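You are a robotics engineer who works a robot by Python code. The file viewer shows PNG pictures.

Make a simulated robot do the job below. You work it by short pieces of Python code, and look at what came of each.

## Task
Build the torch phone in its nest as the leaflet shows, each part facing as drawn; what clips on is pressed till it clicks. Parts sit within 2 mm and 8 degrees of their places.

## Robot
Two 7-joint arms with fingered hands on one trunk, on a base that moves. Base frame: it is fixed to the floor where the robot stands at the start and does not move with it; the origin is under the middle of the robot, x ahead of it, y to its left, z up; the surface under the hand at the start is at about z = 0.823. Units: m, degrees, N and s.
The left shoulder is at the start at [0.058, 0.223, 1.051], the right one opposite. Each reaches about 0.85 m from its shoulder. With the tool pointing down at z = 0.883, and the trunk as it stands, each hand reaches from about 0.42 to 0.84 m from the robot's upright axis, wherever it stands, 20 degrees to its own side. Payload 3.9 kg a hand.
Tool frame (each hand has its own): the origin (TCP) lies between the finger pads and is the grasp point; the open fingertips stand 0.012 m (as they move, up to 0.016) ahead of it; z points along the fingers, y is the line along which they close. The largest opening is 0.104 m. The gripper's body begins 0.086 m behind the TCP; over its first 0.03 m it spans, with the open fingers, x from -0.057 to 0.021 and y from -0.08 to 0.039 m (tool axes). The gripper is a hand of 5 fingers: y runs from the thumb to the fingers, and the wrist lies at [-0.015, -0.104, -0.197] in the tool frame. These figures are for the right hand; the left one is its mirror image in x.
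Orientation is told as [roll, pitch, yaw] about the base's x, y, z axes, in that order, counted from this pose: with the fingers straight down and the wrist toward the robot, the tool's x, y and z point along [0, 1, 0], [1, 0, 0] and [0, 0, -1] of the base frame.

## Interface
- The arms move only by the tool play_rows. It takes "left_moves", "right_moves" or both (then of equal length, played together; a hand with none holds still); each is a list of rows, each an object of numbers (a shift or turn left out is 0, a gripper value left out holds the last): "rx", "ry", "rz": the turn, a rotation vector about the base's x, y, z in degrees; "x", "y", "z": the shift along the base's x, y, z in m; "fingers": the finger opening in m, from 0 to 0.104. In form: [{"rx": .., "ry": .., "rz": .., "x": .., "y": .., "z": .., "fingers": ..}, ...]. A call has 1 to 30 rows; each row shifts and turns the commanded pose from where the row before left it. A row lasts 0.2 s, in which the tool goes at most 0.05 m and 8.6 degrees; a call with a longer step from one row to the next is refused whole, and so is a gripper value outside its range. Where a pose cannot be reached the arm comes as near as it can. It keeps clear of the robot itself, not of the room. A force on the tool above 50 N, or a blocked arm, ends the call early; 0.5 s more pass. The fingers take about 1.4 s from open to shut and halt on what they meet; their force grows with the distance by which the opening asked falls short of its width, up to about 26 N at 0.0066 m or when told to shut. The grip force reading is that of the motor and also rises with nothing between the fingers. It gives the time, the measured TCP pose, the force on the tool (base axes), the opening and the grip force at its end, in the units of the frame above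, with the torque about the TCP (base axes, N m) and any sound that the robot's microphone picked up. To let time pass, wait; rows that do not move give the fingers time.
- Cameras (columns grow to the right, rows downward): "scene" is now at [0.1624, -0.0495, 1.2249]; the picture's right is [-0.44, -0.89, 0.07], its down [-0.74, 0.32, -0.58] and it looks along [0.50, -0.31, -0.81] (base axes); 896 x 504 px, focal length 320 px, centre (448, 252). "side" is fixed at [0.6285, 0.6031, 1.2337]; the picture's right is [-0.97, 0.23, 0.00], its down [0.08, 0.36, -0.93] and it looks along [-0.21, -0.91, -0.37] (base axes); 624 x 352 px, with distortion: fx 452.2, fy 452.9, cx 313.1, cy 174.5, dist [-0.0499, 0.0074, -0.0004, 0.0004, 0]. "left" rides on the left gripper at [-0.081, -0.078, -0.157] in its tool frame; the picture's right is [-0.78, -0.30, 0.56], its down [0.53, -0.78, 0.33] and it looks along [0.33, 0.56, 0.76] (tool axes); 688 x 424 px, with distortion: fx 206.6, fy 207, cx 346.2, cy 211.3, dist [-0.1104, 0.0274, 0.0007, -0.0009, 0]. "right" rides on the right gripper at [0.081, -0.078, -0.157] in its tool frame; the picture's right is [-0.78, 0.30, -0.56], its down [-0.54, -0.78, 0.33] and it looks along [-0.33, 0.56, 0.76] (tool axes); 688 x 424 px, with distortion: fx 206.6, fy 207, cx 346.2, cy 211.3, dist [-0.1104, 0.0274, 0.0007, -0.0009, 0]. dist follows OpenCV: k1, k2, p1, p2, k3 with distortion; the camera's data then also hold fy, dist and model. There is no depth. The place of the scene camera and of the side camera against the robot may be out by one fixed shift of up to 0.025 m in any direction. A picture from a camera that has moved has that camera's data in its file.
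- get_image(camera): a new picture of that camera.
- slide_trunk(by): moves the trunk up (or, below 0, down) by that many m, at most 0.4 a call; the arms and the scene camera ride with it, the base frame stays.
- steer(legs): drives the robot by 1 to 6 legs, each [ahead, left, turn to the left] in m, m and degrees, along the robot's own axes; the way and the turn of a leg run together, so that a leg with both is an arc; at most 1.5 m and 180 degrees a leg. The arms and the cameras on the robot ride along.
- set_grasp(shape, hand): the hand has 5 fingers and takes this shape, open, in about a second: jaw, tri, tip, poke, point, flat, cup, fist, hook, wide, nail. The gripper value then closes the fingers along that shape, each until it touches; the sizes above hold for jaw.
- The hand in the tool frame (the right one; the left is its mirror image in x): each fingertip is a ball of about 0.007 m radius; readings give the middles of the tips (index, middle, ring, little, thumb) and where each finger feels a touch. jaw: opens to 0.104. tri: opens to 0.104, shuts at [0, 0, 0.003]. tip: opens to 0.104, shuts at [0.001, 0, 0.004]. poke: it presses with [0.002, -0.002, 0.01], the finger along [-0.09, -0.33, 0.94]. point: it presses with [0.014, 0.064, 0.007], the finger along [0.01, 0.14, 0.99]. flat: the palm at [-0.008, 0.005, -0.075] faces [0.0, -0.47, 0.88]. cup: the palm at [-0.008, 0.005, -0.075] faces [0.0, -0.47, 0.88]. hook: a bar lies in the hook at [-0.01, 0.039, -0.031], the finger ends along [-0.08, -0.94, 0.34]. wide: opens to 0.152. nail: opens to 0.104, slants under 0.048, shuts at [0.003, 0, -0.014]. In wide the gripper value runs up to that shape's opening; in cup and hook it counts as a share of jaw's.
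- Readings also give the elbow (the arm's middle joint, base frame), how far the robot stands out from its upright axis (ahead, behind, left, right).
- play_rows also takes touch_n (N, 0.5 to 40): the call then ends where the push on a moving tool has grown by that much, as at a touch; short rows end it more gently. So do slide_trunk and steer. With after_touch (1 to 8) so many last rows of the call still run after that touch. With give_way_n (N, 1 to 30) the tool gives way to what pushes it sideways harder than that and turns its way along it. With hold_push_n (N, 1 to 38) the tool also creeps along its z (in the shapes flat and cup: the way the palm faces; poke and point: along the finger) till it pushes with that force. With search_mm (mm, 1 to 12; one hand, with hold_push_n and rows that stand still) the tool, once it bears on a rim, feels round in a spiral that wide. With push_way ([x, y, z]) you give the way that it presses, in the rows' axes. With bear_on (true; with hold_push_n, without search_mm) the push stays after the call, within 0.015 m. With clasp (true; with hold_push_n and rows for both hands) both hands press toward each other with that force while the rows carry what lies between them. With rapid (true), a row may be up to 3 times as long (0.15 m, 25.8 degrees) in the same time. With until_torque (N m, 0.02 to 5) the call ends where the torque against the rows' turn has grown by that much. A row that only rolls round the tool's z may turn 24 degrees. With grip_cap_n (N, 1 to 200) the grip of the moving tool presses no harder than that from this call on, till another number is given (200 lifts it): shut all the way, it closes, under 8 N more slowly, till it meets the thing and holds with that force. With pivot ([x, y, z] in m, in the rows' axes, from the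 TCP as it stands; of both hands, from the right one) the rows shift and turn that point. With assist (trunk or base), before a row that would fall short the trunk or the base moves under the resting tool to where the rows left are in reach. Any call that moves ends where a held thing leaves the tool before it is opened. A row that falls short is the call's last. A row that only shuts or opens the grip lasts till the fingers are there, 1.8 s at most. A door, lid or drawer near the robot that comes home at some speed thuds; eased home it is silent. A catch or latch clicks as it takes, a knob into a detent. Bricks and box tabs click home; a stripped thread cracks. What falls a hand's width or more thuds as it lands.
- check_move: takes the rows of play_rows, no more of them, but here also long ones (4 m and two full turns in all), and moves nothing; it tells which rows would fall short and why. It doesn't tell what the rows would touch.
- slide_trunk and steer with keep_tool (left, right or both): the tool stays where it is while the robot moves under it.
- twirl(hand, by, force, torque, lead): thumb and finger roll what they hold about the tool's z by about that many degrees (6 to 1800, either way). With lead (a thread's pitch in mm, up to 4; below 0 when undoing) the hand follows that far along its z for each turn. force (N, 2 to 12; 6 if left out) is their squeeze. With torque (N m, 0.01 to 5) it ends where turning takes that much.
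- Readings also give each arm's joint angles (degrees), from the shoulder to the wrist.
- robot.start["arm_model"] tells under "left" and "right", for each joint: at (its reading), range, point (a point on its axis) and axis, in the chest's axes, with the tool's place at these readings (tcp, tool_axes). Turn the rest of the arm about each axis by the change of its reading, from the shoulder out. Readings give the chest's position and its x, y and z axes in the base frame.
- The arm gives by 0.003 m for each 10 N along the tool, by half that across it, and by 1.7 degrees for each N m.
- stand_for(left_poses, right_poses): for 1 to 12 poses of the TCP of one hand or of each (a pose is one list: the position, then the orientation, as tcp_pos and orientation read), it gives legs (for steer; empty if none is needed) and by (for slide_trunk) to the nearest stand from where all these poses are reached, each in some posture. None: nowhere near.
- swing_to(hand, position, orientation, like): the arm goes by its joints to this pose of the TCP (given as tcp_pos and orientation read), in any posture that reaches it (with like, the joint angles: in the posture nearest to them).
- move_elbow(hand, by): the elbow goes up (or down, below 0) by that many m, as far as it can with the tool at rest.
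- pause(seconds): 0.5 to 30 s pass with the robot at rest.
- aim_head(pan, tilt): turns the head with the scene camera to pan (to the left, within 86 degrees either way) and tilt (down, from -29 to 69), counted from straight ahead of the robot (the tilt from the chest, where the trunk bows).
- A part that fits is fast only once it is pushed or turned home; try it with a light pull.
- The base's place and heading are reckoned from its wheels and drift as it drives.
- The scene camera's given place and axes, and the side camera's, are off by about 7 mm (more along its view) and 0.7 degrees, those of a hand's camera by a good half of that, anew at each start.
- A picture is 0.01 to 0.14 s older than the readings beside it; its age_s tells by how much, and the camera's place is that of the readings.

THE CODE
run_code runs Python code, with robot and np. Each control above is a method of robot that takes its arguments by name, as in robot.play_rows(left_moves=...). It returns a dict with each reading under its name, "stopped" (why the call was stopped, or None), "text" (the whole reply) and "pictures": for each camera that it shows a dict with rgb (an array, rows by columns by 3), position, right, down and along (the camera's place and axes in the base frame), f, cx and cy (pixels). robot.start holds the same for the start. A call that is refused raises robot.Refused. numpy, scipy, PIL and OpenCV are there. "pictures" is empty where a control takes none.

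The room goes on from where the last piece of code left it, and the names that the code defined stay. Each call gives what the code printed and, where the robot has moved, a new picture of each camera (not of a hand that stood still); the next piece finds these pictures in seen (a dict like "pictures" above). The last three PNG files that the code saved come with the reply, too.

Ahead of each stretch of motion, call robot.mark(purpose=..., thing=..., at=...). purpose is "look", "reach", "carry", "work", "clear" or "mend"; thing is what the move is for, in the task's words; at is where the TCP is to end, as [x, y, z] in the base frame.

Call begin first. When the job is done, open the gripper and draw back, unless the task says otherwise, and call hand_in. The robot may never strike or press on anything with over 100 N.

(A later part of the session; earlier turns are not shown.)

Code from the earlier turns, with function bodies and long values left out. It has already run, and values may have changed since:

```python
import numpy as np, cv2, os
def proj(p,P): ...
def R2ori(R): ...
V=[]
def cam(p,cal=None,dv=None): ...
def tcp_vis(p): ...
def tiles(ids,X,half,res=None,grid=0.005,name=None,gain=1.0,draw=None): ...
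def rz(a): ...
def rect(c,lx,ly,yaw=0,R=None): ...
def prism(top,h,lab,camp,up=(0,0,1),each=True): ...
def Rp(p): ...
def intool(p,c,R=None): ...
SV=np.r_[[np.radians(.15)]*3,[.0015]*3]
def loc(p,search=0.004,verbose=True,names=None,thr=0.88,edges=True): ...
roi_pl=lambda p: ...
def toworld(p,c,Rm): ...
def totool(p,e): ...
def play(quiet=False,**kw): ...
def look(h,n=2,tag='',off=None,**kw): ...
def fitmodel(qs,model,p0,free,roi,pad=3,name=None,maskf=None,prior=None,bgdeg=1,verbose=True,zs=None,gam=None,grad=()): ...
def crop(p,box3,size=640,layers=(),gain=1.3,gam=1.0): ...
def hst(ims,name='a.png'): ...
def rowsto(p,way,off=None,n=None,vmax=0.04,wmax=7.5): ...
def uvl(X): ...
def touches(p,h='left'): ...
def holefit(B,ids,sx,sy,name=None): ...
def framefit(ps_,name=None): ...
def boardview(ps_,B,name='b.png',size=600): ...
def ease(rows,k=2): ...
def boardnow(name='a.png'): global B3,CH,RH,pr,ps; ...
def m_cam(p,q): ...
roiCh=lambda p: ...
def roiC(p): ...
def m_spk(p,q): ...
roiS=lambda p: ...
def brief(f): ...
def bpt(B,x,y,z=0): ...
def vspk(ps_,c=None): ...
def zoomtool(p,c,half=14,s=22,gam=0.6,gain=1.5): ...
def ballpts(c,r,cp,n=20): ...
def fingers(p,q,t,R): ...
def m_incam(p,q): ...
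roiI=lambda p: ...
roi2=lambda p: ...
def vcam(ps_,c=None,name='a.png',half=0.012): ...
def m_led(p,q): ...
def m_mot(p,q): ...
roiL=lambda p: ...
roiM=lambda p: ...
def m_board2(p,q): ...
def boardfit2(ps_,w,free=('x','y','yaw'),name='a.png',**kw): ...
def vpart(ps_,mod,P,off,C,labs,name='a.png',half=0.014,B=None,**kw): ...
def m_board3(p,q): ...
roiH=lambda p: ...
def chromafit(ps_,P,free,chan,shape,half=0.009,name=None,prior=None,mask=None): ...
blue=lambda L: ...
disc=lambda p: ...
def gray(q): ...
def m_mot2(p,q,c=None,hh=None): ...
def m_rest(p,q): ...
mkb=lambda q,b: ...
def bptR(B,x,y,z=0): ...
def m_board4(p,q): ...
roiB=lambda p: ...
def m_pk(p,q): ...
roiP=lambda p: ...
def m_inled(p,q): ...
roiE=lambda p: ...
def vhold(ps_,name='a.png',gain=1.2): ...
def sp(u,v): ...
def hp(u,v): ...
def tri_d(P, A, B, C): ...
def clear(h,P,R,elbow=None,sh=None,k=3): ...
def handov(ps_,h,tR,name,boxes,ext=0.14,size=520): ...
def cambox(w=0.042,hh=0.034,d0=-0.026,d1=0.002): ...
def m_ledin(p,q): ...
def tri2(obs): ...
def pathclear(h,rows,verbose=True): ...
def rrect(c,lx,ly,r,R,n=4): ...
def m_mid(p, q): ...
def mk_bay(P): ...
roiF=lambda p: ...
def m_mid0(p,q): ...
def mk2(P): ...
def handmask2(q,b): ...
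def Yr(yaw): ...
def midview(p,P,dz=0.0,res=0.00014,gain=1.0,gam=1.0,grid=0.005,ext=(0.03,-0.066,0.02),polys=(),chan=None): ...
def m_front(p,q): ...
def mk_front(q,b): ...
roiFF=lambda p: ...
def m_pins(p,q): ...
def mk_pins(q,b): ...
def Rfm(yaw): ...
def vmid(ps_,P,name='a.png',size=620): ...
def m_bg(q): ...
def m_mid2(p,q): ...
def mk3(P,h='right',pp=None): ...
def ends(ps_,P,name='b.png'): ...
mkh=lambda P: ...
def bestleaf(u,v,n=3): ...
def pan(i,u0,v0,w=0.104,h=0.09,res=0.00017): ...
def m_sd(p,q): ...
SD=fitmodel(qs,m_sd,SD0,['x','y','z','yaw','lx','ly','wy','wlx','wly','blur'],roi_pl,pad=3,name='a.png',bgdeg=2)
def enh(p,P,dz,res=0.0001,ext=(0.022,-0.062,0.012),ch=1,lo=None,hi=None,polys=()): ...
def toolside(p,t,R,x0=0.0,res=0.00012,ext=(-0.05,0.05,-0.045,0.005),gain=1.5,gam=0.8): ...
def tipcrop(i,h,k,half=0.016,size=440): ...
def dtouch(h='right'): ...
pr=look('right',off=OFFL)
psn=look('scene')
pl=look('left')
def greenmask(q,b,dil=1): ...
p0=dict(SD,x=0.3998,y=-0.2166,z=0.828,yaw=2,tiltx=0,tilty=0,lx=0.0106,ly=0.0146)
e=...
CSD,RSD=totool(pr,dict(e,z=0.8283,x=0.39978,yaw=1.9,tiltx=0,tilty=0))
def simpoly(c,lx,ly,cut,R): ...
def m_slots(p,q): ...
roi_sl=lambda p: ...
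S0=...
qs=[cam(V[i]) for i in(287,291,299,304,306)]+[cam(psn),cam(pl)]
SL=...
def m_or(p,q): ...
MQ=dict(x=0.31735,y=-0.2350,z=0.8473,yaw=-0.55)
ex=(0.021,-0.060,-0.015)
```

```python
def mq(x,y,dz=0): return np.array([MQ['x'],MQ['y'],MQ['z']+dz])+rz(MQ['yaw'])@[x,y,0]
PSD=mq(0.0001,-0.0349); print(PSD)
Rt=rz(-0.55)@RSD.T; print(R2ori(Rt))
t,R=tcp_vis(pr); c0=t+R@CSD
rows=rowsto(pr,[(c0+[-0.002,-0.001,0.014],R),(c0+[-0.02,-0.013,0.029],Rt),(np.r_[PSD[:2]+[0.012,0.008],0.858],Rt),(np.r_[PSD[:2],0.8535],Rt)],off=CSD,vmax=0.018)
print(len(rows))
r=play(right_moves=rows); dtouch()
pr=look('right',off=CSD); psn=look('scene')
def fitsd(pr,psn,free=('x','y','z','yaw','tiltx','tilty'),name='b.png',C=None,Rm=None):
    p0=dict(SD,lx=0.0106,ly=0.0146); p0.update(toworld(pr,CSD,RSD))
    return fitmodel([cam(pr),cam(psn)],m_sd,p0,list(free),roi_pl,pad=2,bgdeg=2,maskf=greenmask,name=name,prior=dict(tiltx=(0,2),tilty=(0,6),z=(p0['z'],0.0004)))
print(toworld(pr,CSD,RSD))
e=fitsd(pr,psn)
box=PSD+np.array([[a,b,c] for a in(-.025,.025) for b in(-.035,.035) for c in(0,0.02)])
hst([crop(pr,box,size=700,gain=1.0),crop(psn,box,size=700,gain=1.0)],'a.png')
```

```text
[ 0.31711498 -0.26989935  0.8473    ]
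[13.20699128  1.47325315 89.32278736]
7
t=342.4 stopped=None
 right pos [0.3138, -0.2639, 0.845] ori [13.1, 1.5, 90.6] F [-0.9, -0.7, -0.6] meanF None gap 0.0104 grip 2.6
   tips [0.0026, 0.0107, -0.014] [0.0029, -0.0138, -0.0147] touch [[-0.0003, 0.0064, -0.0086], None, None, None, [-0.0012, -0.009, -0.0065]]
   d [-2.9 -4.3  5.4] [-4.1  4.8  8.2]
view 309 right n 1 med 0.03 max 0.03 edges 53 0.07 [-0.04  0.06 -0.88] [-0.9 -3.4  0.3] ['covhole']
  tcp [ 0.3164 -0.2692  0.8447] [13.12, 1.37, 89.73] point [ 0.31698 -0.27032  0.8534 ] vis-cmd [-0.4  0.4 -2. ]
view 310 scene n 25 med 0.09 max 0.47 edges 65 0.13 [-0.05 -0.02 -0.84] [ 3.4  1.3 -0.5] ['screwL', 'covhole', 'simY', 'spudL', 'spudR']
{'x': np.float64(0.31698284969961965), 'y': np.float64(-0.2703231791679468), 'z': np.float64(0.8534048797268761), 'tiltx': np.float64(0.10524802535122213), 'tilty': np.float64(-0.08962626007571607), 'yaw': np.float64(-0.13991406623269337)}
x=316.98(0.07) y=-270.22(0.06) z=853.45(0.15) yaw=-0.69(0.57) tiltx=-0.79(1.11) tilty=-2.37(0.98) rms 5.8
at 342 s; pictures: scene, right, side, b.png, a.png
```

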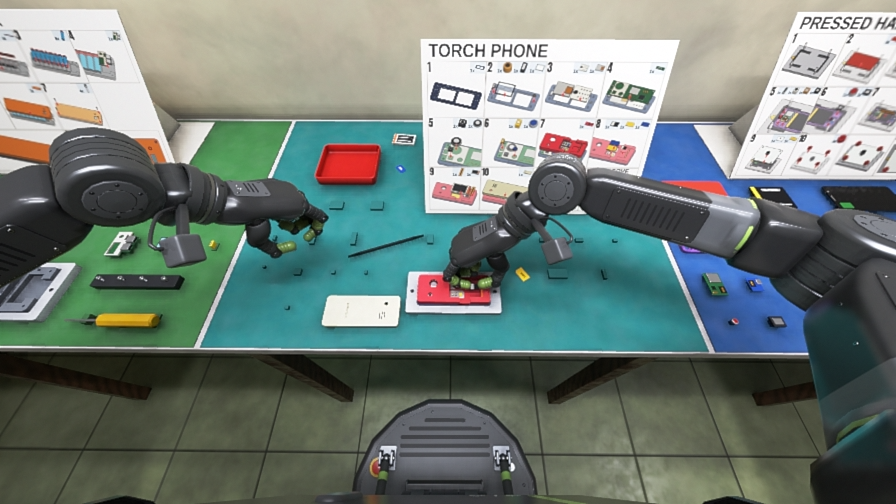

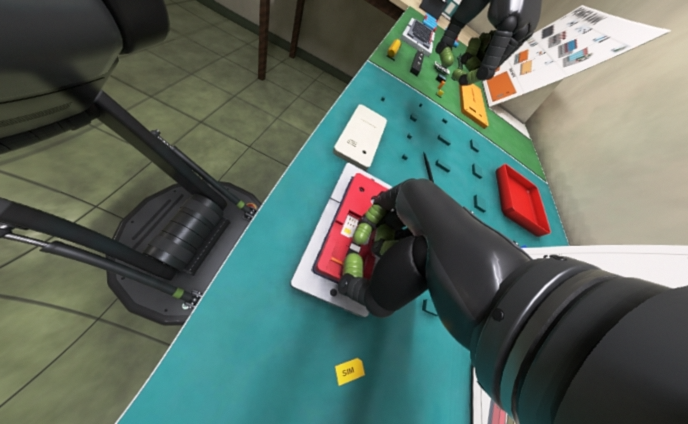

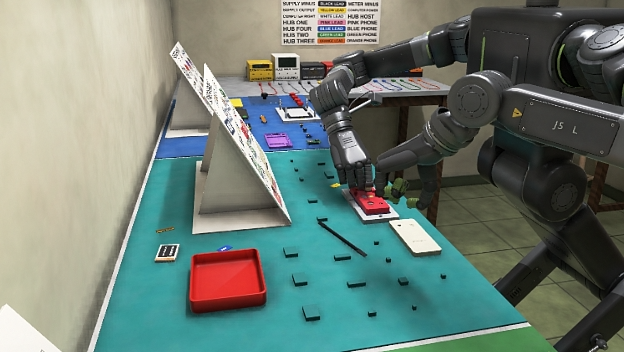

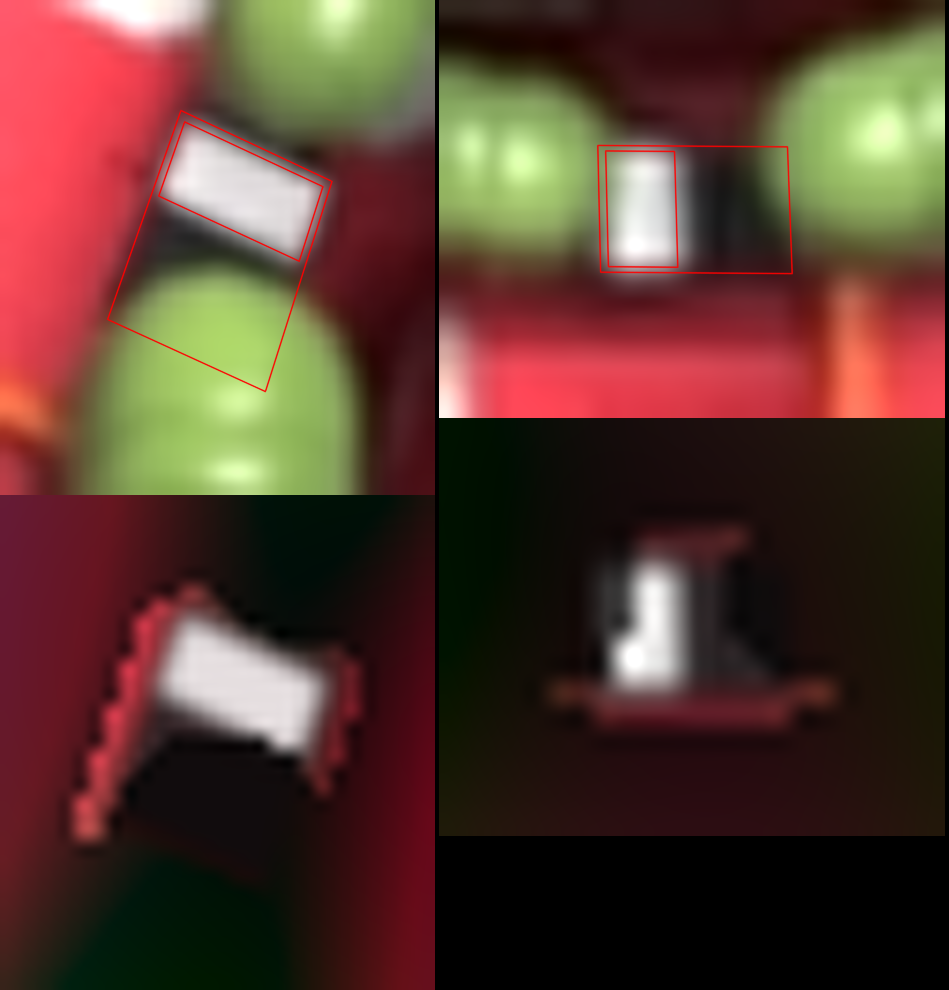

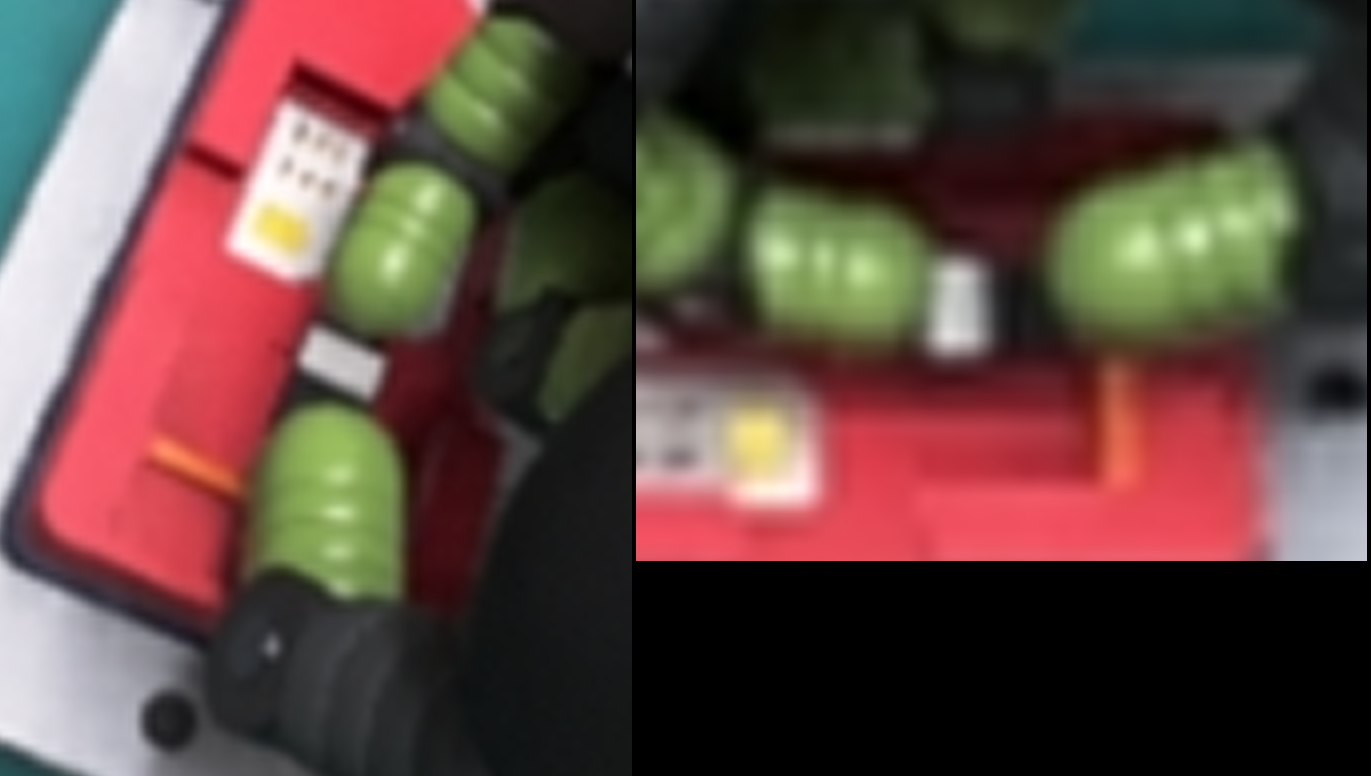

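```python
r=play(right_moves=[dict(x=0.0001,y=0.0003,z=-0.0025),dict(z=-0.002)]); dtouch()
pr=look('right',off=CSD); psn=look('scene')
print({k:round(float(v),5) for k,v in toworld(pr,CSD,RSD).items()})
e=fitsd(pr,psn)
def m_slotY(p,q):
    c=np.array([p['x'],p['y'],p['z']]); R=Rp(p)
    return [('w',simpoly(c,SL['lx'],SL['ly'],SL['cut'],R),None),('Y',rect(c+R@[0,SL['my'],0],0.0066,0.0046,R=R),None),('g',rect(c+R@[0,0.004,0],0.009,0.011,R=R),None)]
def m_ym(p,q):
    c=np.array([p['x'],p['y'],p['z']]); R=Rp(p)
    return [('Y',rect(c,p['lx'],p['ly'],R=R),None)]
roi_ym=lambda p:rect([p['x'],p['y'],p['z']],p['lx']+0.002,p['ly']+0.002,R=Rp(p))
YM=fitmodel([cam(V[i]) for i in(287,291,299,304,306,309)]+[cam(V[307]),cam(V[310]),cam(V[308])],m_ym,dict(x=0.3088,y=-0.2468,z=0.8405,lx=0.0066,ly=0.0046,yaw=-0.55,blur=1.),['x','y','z','lx','ly'],roi_ym,pad=0,bgdeg=1)
for i in(287,299,306,309,pr['i'],307,psn['i']):
    print(i,end=' '); fitmodel([cam(V[i])],m_ym,dict(YM),['x','y'],roi_ym,pad=0,bgdeg=1)
```

```text
t=343.1 stopped=None
 right pos [0.3143, -0.2643, 0.8406] ori [13.1, 1.5, 90.6] F [0.3, -0.4, -0.4] meanF None gap 0.0104 grip 2.3
   tips [0.0026, 0.0107, -0.014] [0.0029, -0.0138, -0.0147] touch [[-0.0005, 0.0057, -0.0079], None, None, None, [-0.0018, -0.0089, -0.0059]]
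   d [-3.1 -5.   6.1] [-4.7  4.9  8.8]
view 311 right n 2 med 0.39 max 0.67 edges 53 0.07 [-0.22  0.24 -0.98] [ 1.4 -2.4  1.7] ['covhole', 'spudL']
  tcp [ 0.3166 -0.2684  0.8418] [13.39, 1.61, 89.71] point [ 0.3172  -0.26944  0.85051] vis-cmd [-0.3  0.9 -0.4]
view 312 scene n 25 med 0.09 max 0.48 edges 67 0.14 [-0.05 -0.02 -0.85] [ 3.3  1.2 -0.5] ['screwL', 'covhole', 'simY', 'spudL', 'spudR']
{'x': 0.3172, 'y': -0.26944, 'z': 0.85051, 'tiltx': -0.13598, 'tilty': 0.18303, 'yaw': -0.16433}
x=317.24(0.07) y=-269.28(0.06) z=850.33(0.16) yaw=-0.95(0.56) tiltx=-0.58(1.09) tilty=-2.00(1.05) rms 5.9
x=307.75(0.02) y=-246.81(0.03) z=840.70(0.09) lx=6.48(0.05) ly=4.37(0.04) rms 3.8
287 x=307.69(0.05) y=-246.83(0.04) rms 3.0
299 x=307.66(0.04) y=-246.82(0.03) rms 3.4
306 x=307.65(0.04) y=-246.90(0.03) rms 3.2
309 x=307.90(0.15) y=-246.95(0.12) rms 6.0
311 x=307.80(0.18) y=-246.89(0.14) rms 7.8
307 x=307.61(0.25) y=-246.51(0.18) rms 3.2
312 x=307.75(0.73) y=-246.81(0.39) rms 6.9
at 343 s; pictures: scene, right, side, b.png
```

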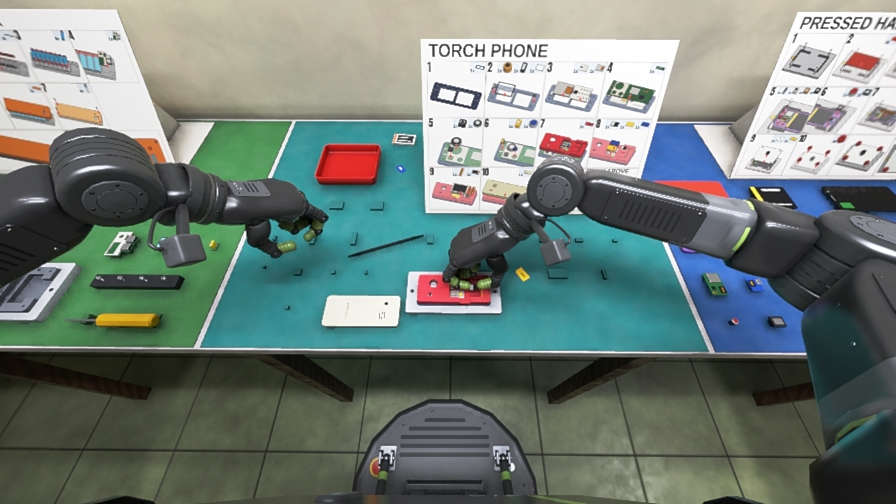

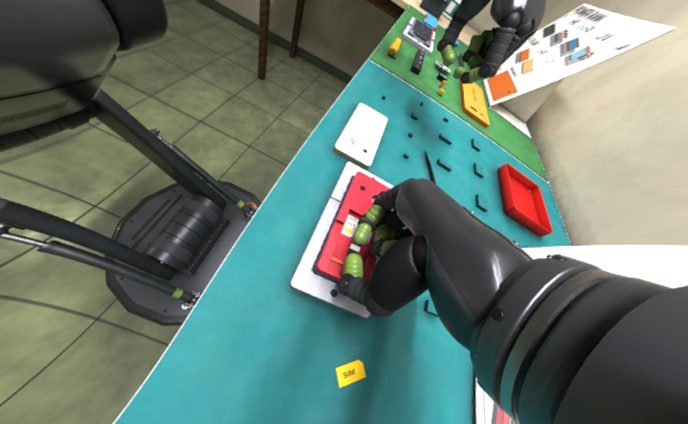

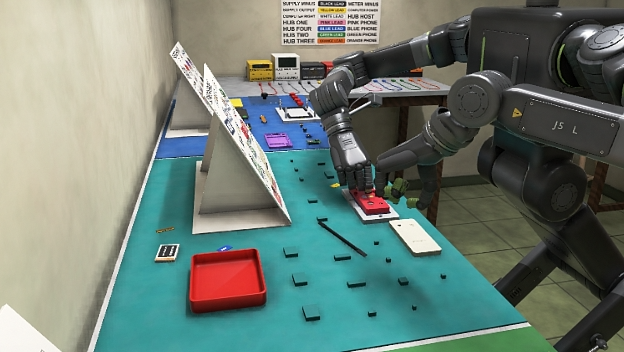

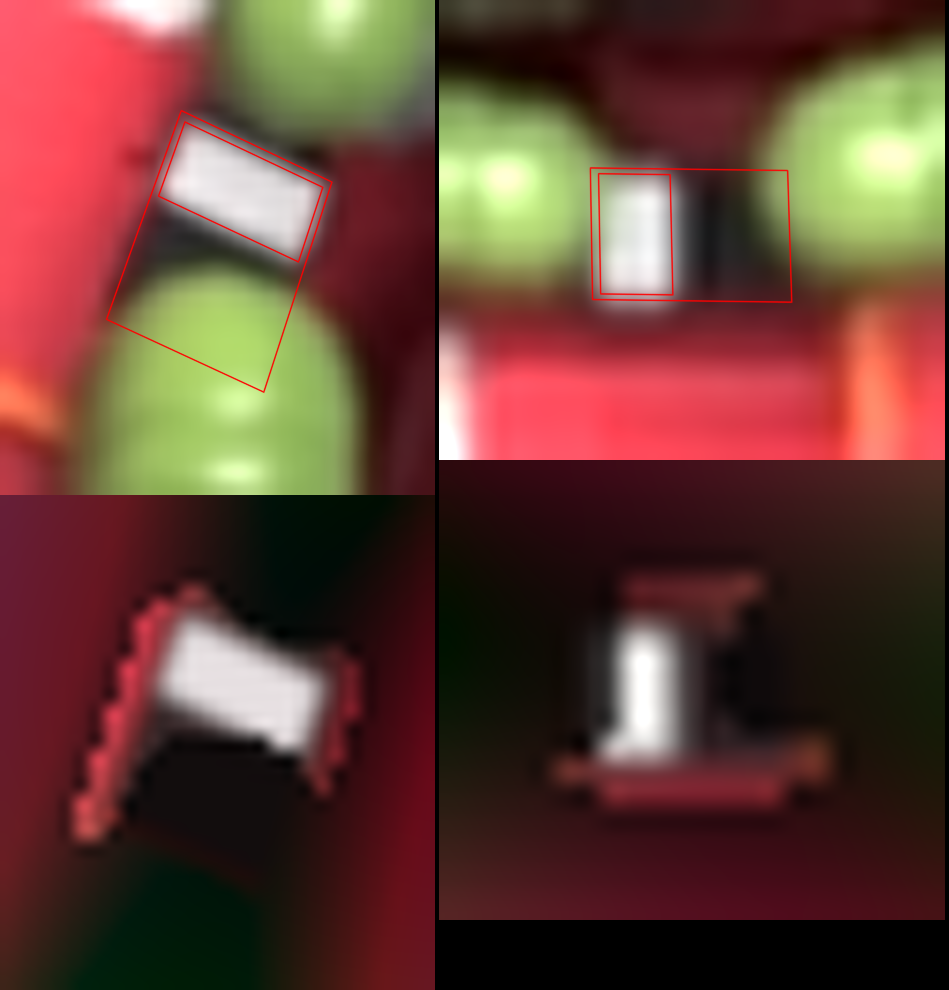

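```python
print(np.degrees(SV[:3]),SV[3:])
pr['dv']=pr['dv0'].copy(); loc(pr,names=['covhole','covgrill','screwR','screwL','simY'])
print({k:round(float(v),5) for k,v in toworld(pr,CSD,RSD).items()})
pl=look('left')
p0=dict(SD,lx=0.0106,ly=0.0146); p0.update(toworld(pr,CSD,RSD))
e=fitmodel([cam(pr),cam(psn),cam(pl)],m_sd,p0,['x','y','z'],roi_pl,pad=2,bgdeg=2,maskf=greenmask,name='b.png')
e=fitmodel([gray(cam(psn))],m_sd,dict(e),['x','y'],roi_pl,pad=2,bgdeg=2,maskf=lambda q,b:greenmask(cam(psn),b))
e=fitmodel([gray(cam(V[310]))],m_sd,dict(e,z=0.8534,y=-0.2702),['x','y'],roi_pl,pad=2,bgdeg=2,maskf=lambda q,b:greenmask(cam(V[310]),b))
fitmodel([cam(pr)],m_ym,dict(YM),['x','y'],roi_ym,pad=0,bgdeg=1);
hst([enh(pr,MQ,-0.005,ext=ex),enh(V[309],MQ,-0.005,ext=ex),enh(V[299],MQ,-0.005,ext=ex),enh(V[306],MQ,-0.005,ext=ex)],'a.png')
```

```text
[0.15 0.15 0.15] [0.0015 0.0015 0.0015]
view 311 right n 1 med 0.02 max 0.02 edges 53 0.04 [-0.    0.01 -0.91] [ 0.8 -3.1  0.9] ['covhole']
{'x': 0.31721, 'y': -0.26944, 'z': 0.85019, 'tiltx': 0.08479, 'tilty': -0.04598, 'yaw': -0.09533}
view 313 left n 24 med 0.08 max 0.25 edges 61 0.07 [-0.01 -0.07 -0.8 ] [ 6.4 -1.7 -0.5] ['screwL', 'covhole', 'covgrill', 'spudL', 'spudR']
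  tcp [ 3.497e-01 -2.000e-04  9.284e-01] [-0.09, -0.24, -49.74] point [ 0.34743 -0.0021   0.93542] vis-cmd [-0.2 -0.2  0.2]
x=317.28(0.05) y=-269.35(0.06) z=850.13(0.13) rms 5.7
x=317.10(0.06) y=-269.38(0.05) rms 3.8
x=316.91(0.08) y=-270.29(0.09) rms 6.5
x=307.76(0.18) y=-247.02(0.14) rms 7.8
at 343 s; pictures: b.png, a.png
```

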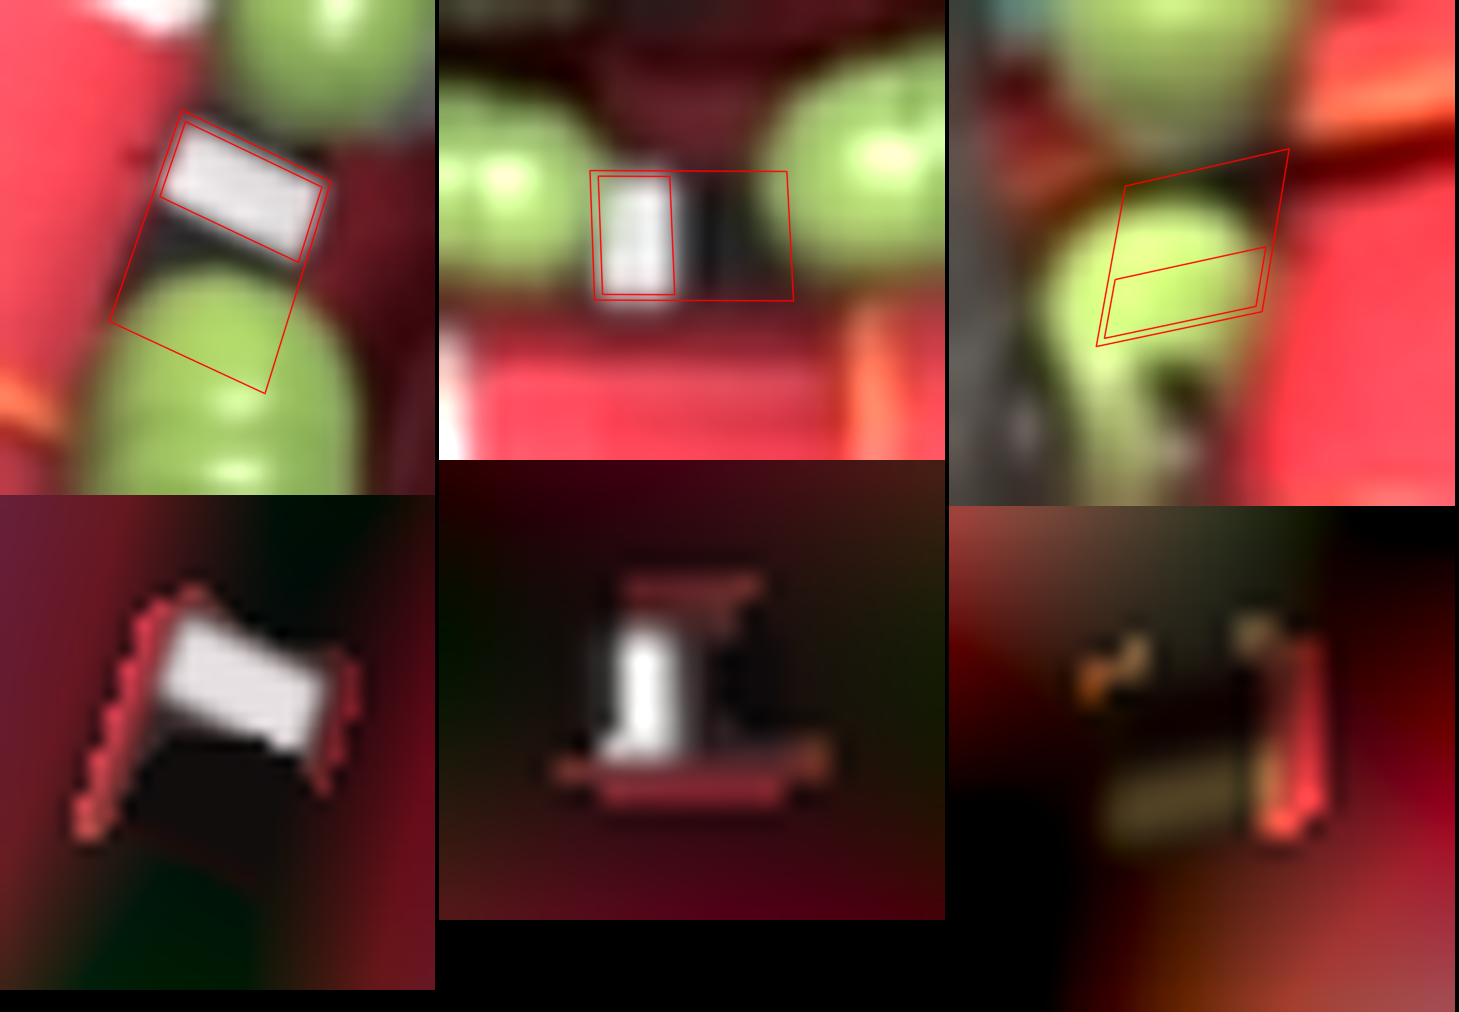

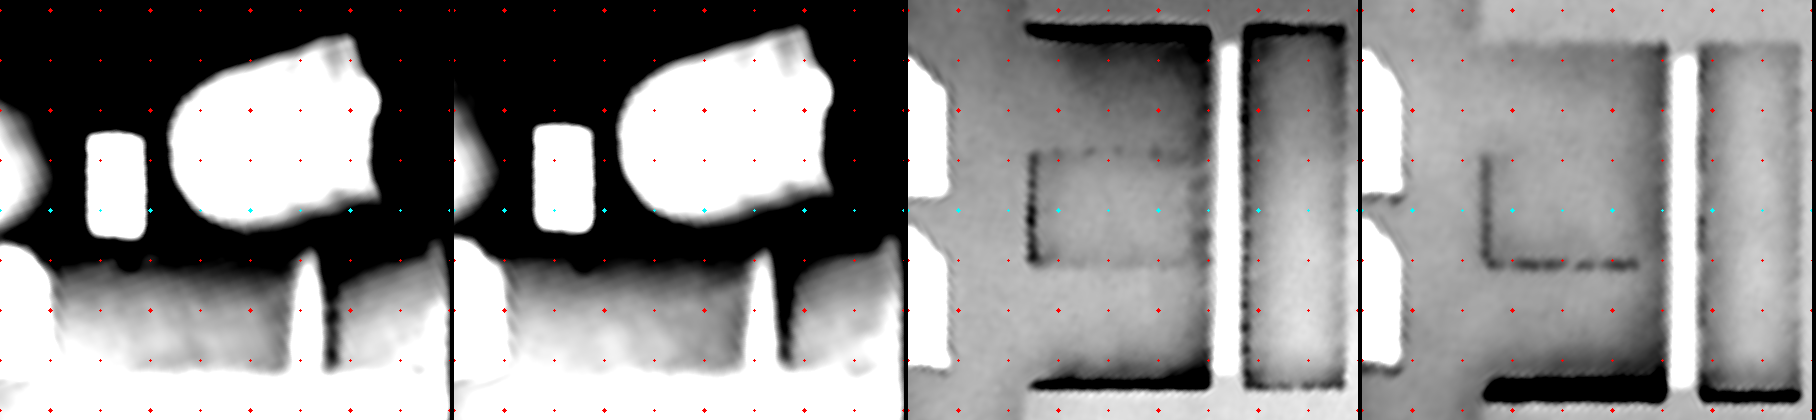

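```python
PSD=mq(0.0002,-0.035)
r=play(right_moves=[dict(y=-0.0005,z=-0.0011)]); dtouch()
NM=['covhole','covgrill','screwR','screwL','simY']
pr=look('right',off=CSD,names=NM); psn=look('scene')
p0=dict(SD,lx=0.0106,ly=0.0146); p0.update(toworld(pr,CSD,RSD))
e=fitmodel([cam(pr),cam(psn)],m_sd,p0,['x','y','z'],roi_pl,pad=2,bgdeg=2,maskf=greenmask)
e=fitmodel([gray(cam(psn))],m_sd,dict(e),['x','y'],roi_pl,pad=2,bgdeg=2,maskf=lambda q,b:greenmask(cam(psn),b)); print(PSD)
```

```text
t=343.9 stopped=None
 right pos [0.3149, -0.2642, 0.84] ori [13.1, 1.5, 90.6] F [0.7, -0.6, 1.4] meanF None gap 0.0105 grip 2.2
   tips [0.0037, 0.0125, -0.0135] [0.0029, -0.0138, -0.0147] touch [[-0.001, 0.0056, -0.0076], None, None, None, [-0.0012, -0.0105, -0.0075]]
   d [-4.7 -6.9  5.9] [-4.1  3.3  7.2]
view 314 right n 1 med 0.03 max 0.03 edges 53 0.07 [ 0.01  0.   -0.78] [ 1.  -2.5  0.7] ['covhole']
  tcp [ 0.3169 -0.2688  0.8398] [13.16, 1.37, 89.79] point [ 0.31744 -0.26993  0.84844] vis-cmd [-0.1  1.  -1.4]
view 315 scene n 25 med 0.08 max 0.47 edges 68 0.14 [-0.05 -0.01 -0.85] [ 3.5  1.3 -0.5] ['screwL', 'covhole', 'simY', 'spudL', 'spudR']
x=317.66(0.06) y=-269.64(0.06) z=848.01(0.15) rms 7.2
x=317.81(0.09) y=-269.59(0.07) rms 6.4
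[ 0.31721402 -0.27000031  0.8473    ]
at 344 s; pictures: scene, side
```

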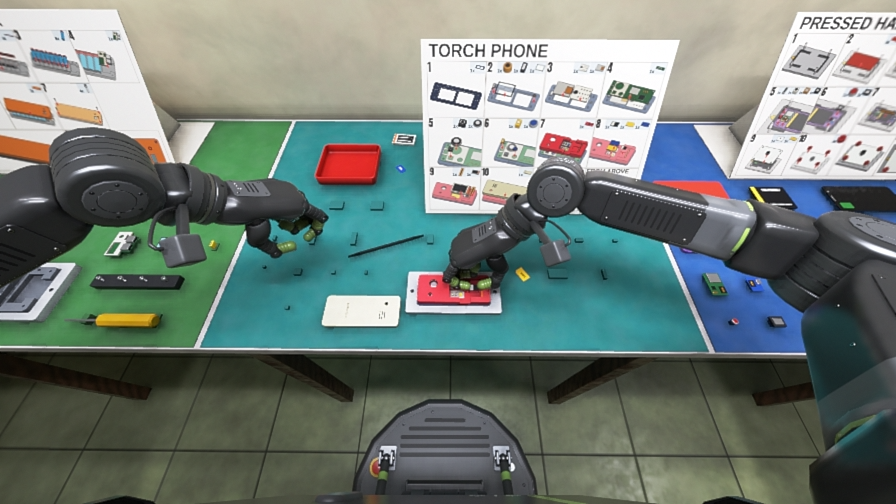

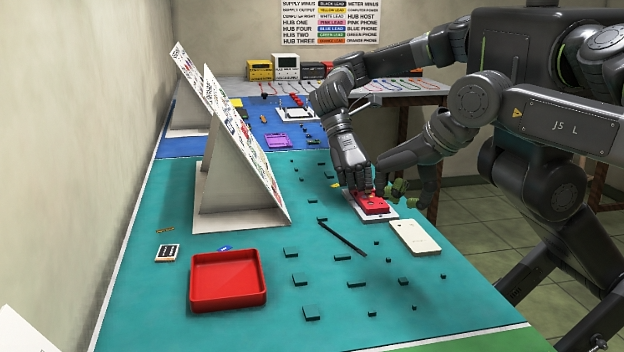

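```python
r=play(right_moves=[dict(x=-0.0004,y=-0.00025,z=0.0002)]); dtouch()
pr=look('right',off=CSD,names=NM); psn=look('scene')
p0=dict(SD,lx=0.0106,ly=0.0146); p0.update(toworld(pr,CSD,RSD))
e=fitmodel([cam(pr),cam(psn)],m_sd,p0,['x','y','z','yaw','tiltx','tilty'],roi_pl,pad=2,bgdeg=2,maskf=greenmask,prior=dict(tiltx=(0,2),tilty=(0,6),z=(p0['z'],0.0004)))
e=fitmodel([gray(cam(psn))],m_sd,dict(e),['x','y'],roi_pl,pad=2,bgdeg=2,maskf=lambda q,b:greenmask(cam(psn),b)); print(PSD)
```

```text
t=344.5 stopped=None
 right pos [0.3144, -0.2647, 0.8402] ori [13.1, 1.2, 90.2] F [-0.5, 0.9, 0.7] meanF None gap 0.0104 grip 2.7
   tips [0.0037, 0.0125, -0.0135] [0.0029, -0.0138, -0.0147] touch [[-0.0012, 0.0069, -0.0075], None, None, None, [-0.001, -0.0091, -0.0068]]
   d [-4.9 -5.6  6. ] [-3.9  4.7  7.9]
view 316 right n 1 med 0.04 max 0.04 edges 53 0.06 [-0.05  0.   -0.69] [ 1.  -3.  -0.2] ['covhole']
  tcp [ 0.3165 -0.2692  0.8395] [13.17, 1.3, 89.74] point [ 0.31704 -0.27032  0.84818] vis-cmd [-0.1  0.9 -1.9]
view 317 scene n 25 med 0.09 max 0.49 edges 67 0.14 [-0.05 -0.02 -0.86] [ 3.4  1.3 -0.4] ['screwL', 'covhole', 'simY', 'spudL', 'spudR']
x=317.15(0.08) y=-270.12(0.08) z=848.00(0.20) yaw=-0.70(0.71) tiltx=-0.38(1.31) tilty=-1.97(1.29) rms 7.1
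x=317.56(0.07) y=-269.97(0.05) rms 4.4
[ 0.31721402 -0.27000031  0.8473    ]
at 345 s; pictures: scene, side
```

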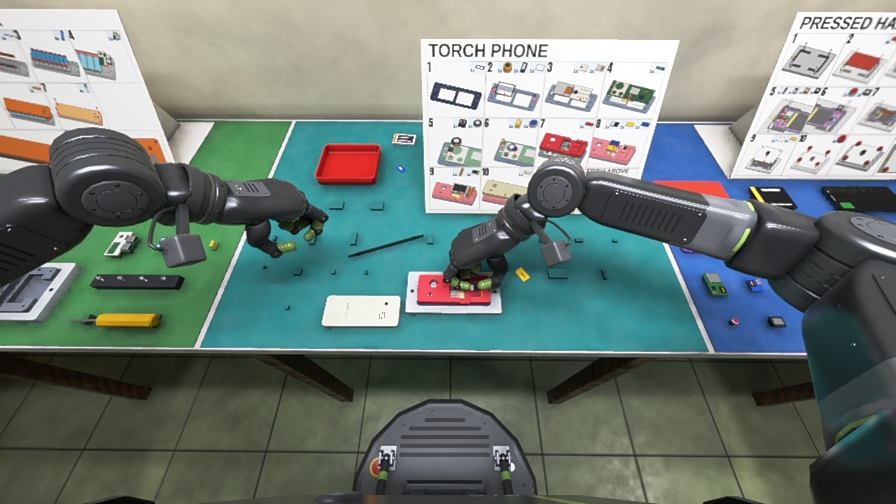

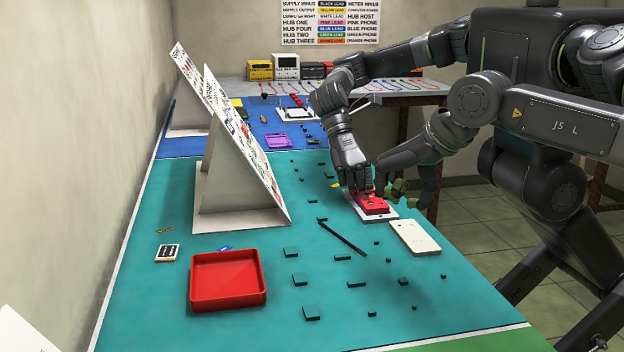

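```python
robot.mark(purpose='clear',thing='SD card',at=[0.3165,-0.269,0.842])
r=play(right_moves=[dict(fingers=0.026),dict(z=0.002)]); dtouch()
pr=look('right',off=CSD,names=NM); psn=look('scene'); pl=look('left')
p0=dict(SD,lx=0.0106,ly=0.0146,x=PSD[0],y=PSD[1],z=0.8422,yaw=-0.55,tiltx=0,tilty=0)
e=fitmodel([cam(pr),cam(psn)],m_sd,p0,['x','y','z','yaw','tiltx','tilty'],roi_pl,pad=2,bgdeg=2,maskf=greenmask,name='b.png')
hst([crop(pr,box,size=700,gain=1.1),crop(psn,box,size=700,gain=1.1)],'a.png')
```

```text
t=346.2 stopped=None
 right pos [0.3138, -0.2642, 0.8417] ori [13.2, 1.0, 90.2] F [-0.6, 0.4, 0.5] meanF None gap 0.026 grip 0.1
   tips [0.0021, 0.0196, -0.0135] [0.0032, -0.0215, -0.0146] touch None
   d None None
view 318 right n 1 med 0.01 max 0.01 edges 53 0.08 [-0.01  0.04 -0.82] [ 0.1 -2.2 -0.3] ['covhole']
  tcp [ 0.3166 -0.2689  0.8412] [13.19, 0.93, 89.28] point [ 0.31716 -0.27011  0.84984] vis-cmd [ 0.1  1.1 -2.2]
view 319 scene n 26 med 0.09 max 0.42 edges 67 0.14 [-0.06  0.   -0.85] [ 3.5  1.3 -0.4] ['screwL', 'covhole', 'simY', 'spudL', 'spudR']
view 320 left n 25 med 0.09 max 0.27 edges 61 0.08 [-0.01 -0.06 -0.81] [ 6.5 -1.5 -0.4] ['screwL', 'covhole', 'covgrill', 'spudL', 'spudR']
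  tcp [ 0.3498 -0.      0.9284] [-0.1, -0.23, -49.75] point [ 0.34747 -0.00194  0.93545] vis-cmd [-0.1 -0.1  0.2]
x=317.05(0.07) y=-270.25(0.06) z=841.45(0.17) yaw=-0.36(0.57) tiltx=-2.16(1.28) tilty=1.68(1.21) rms 7.9
at 346 s; pictures: scene, right, side, b.png, a.png
```

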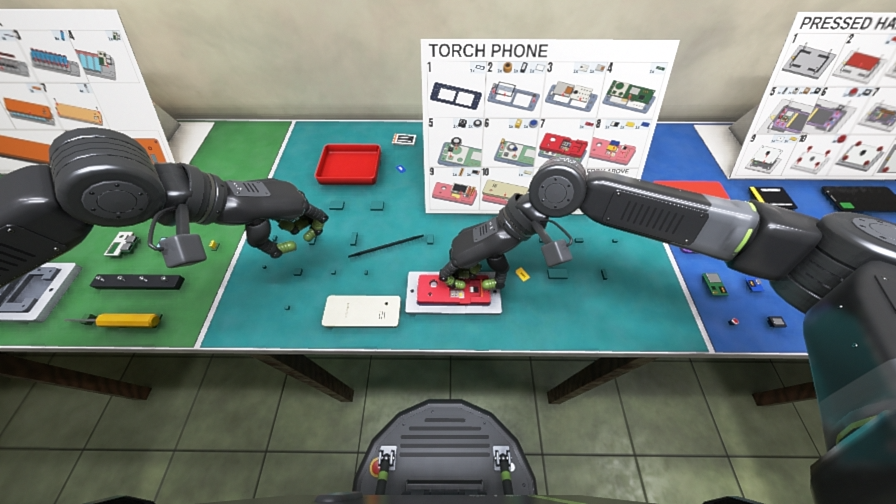

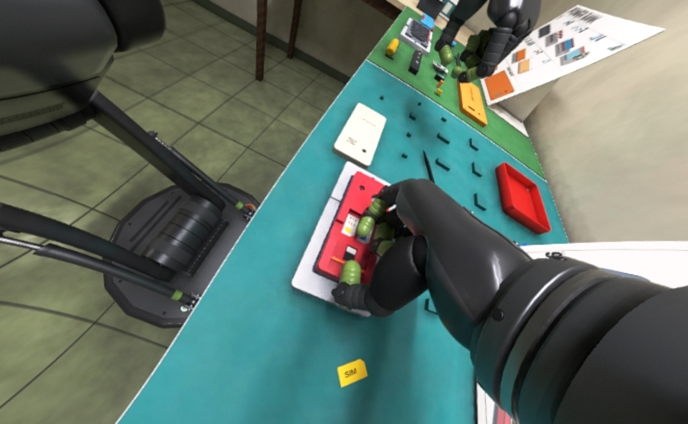

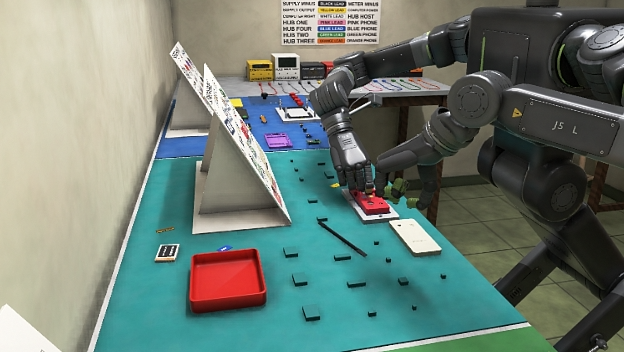

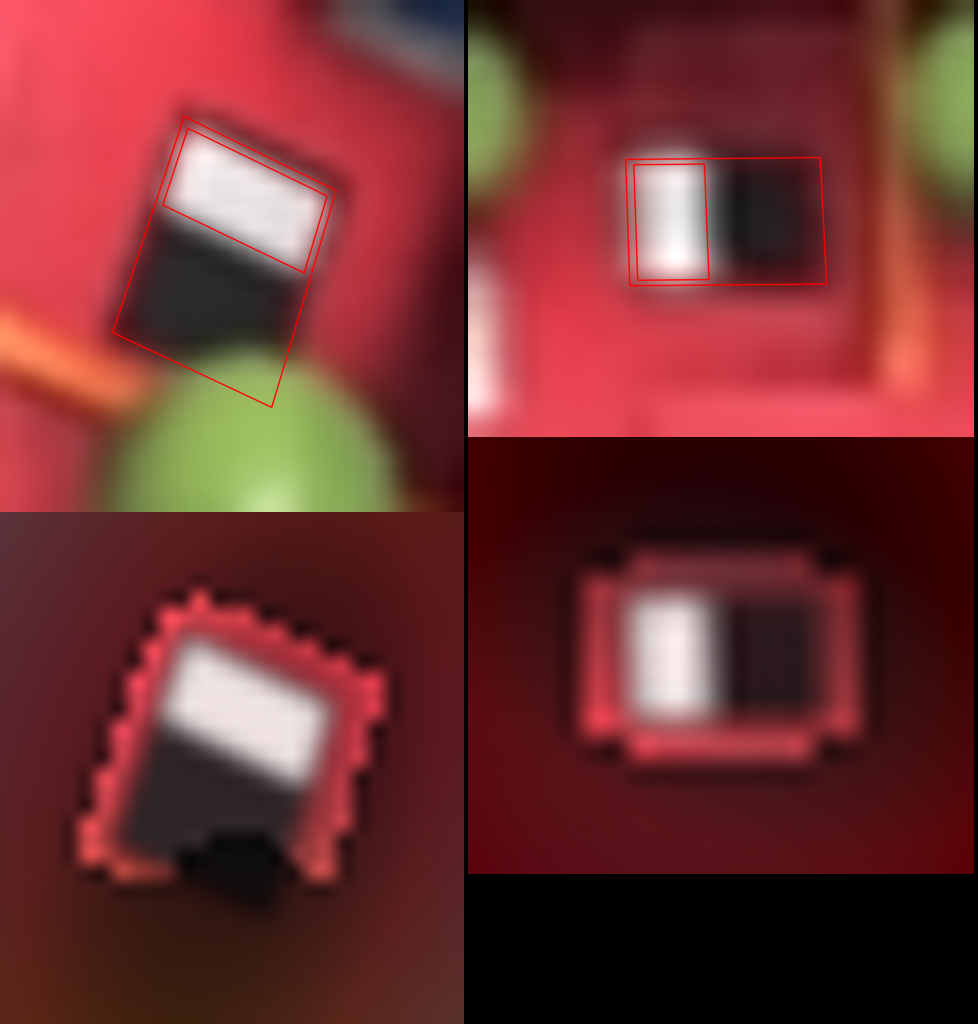

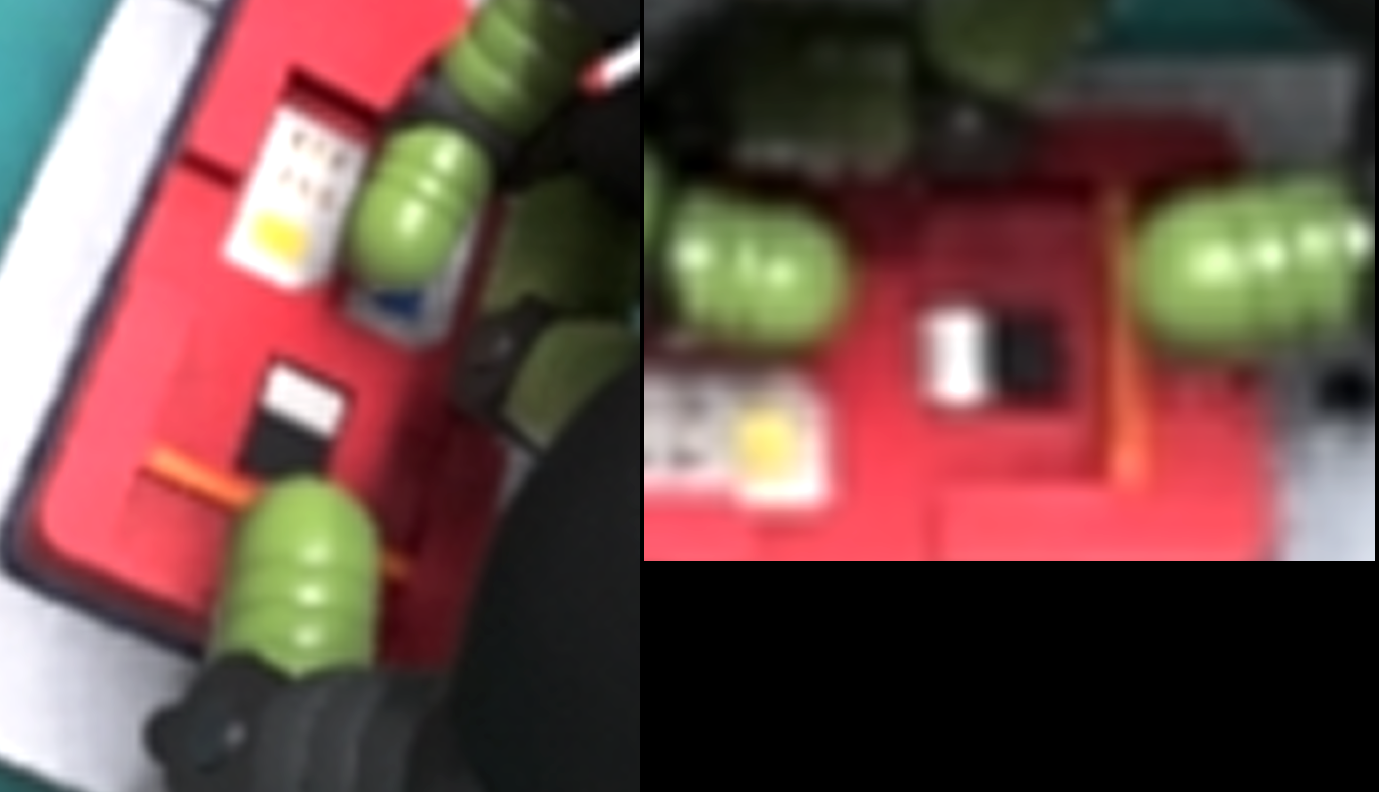

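```python
SDP=dict(e)
def m_sim(p,q):
    c=np.array([p['x'],p['y'],p['z']]); R=Rp(p)
    top=simpoly(c,p['lx'],p['ly'],p['cut'],R)
    return prism(top,p['h'],'b',q['position'],R[:,2],each=False)
def mk_text(P):
    def f(q,b):
        uv=proj(q,rect(np.array([P['x'],P['y'],P['z']]),0.007,0.015,R=Rp(P)))-b[:2]
        m=np.zeros((b[3]-b[1],b[2]-b[0]),np.uint8); cv2.fillPoly(m,[np.round(uv).astype(np.int32)],1); return m>0
    return f
X=np.array([0.3563,-0.3618,0.8244])
tiles([309,318,276,282,287,319],X,0.018,name='a.png');
```

```text
at 346 s; pictures: a.png
```

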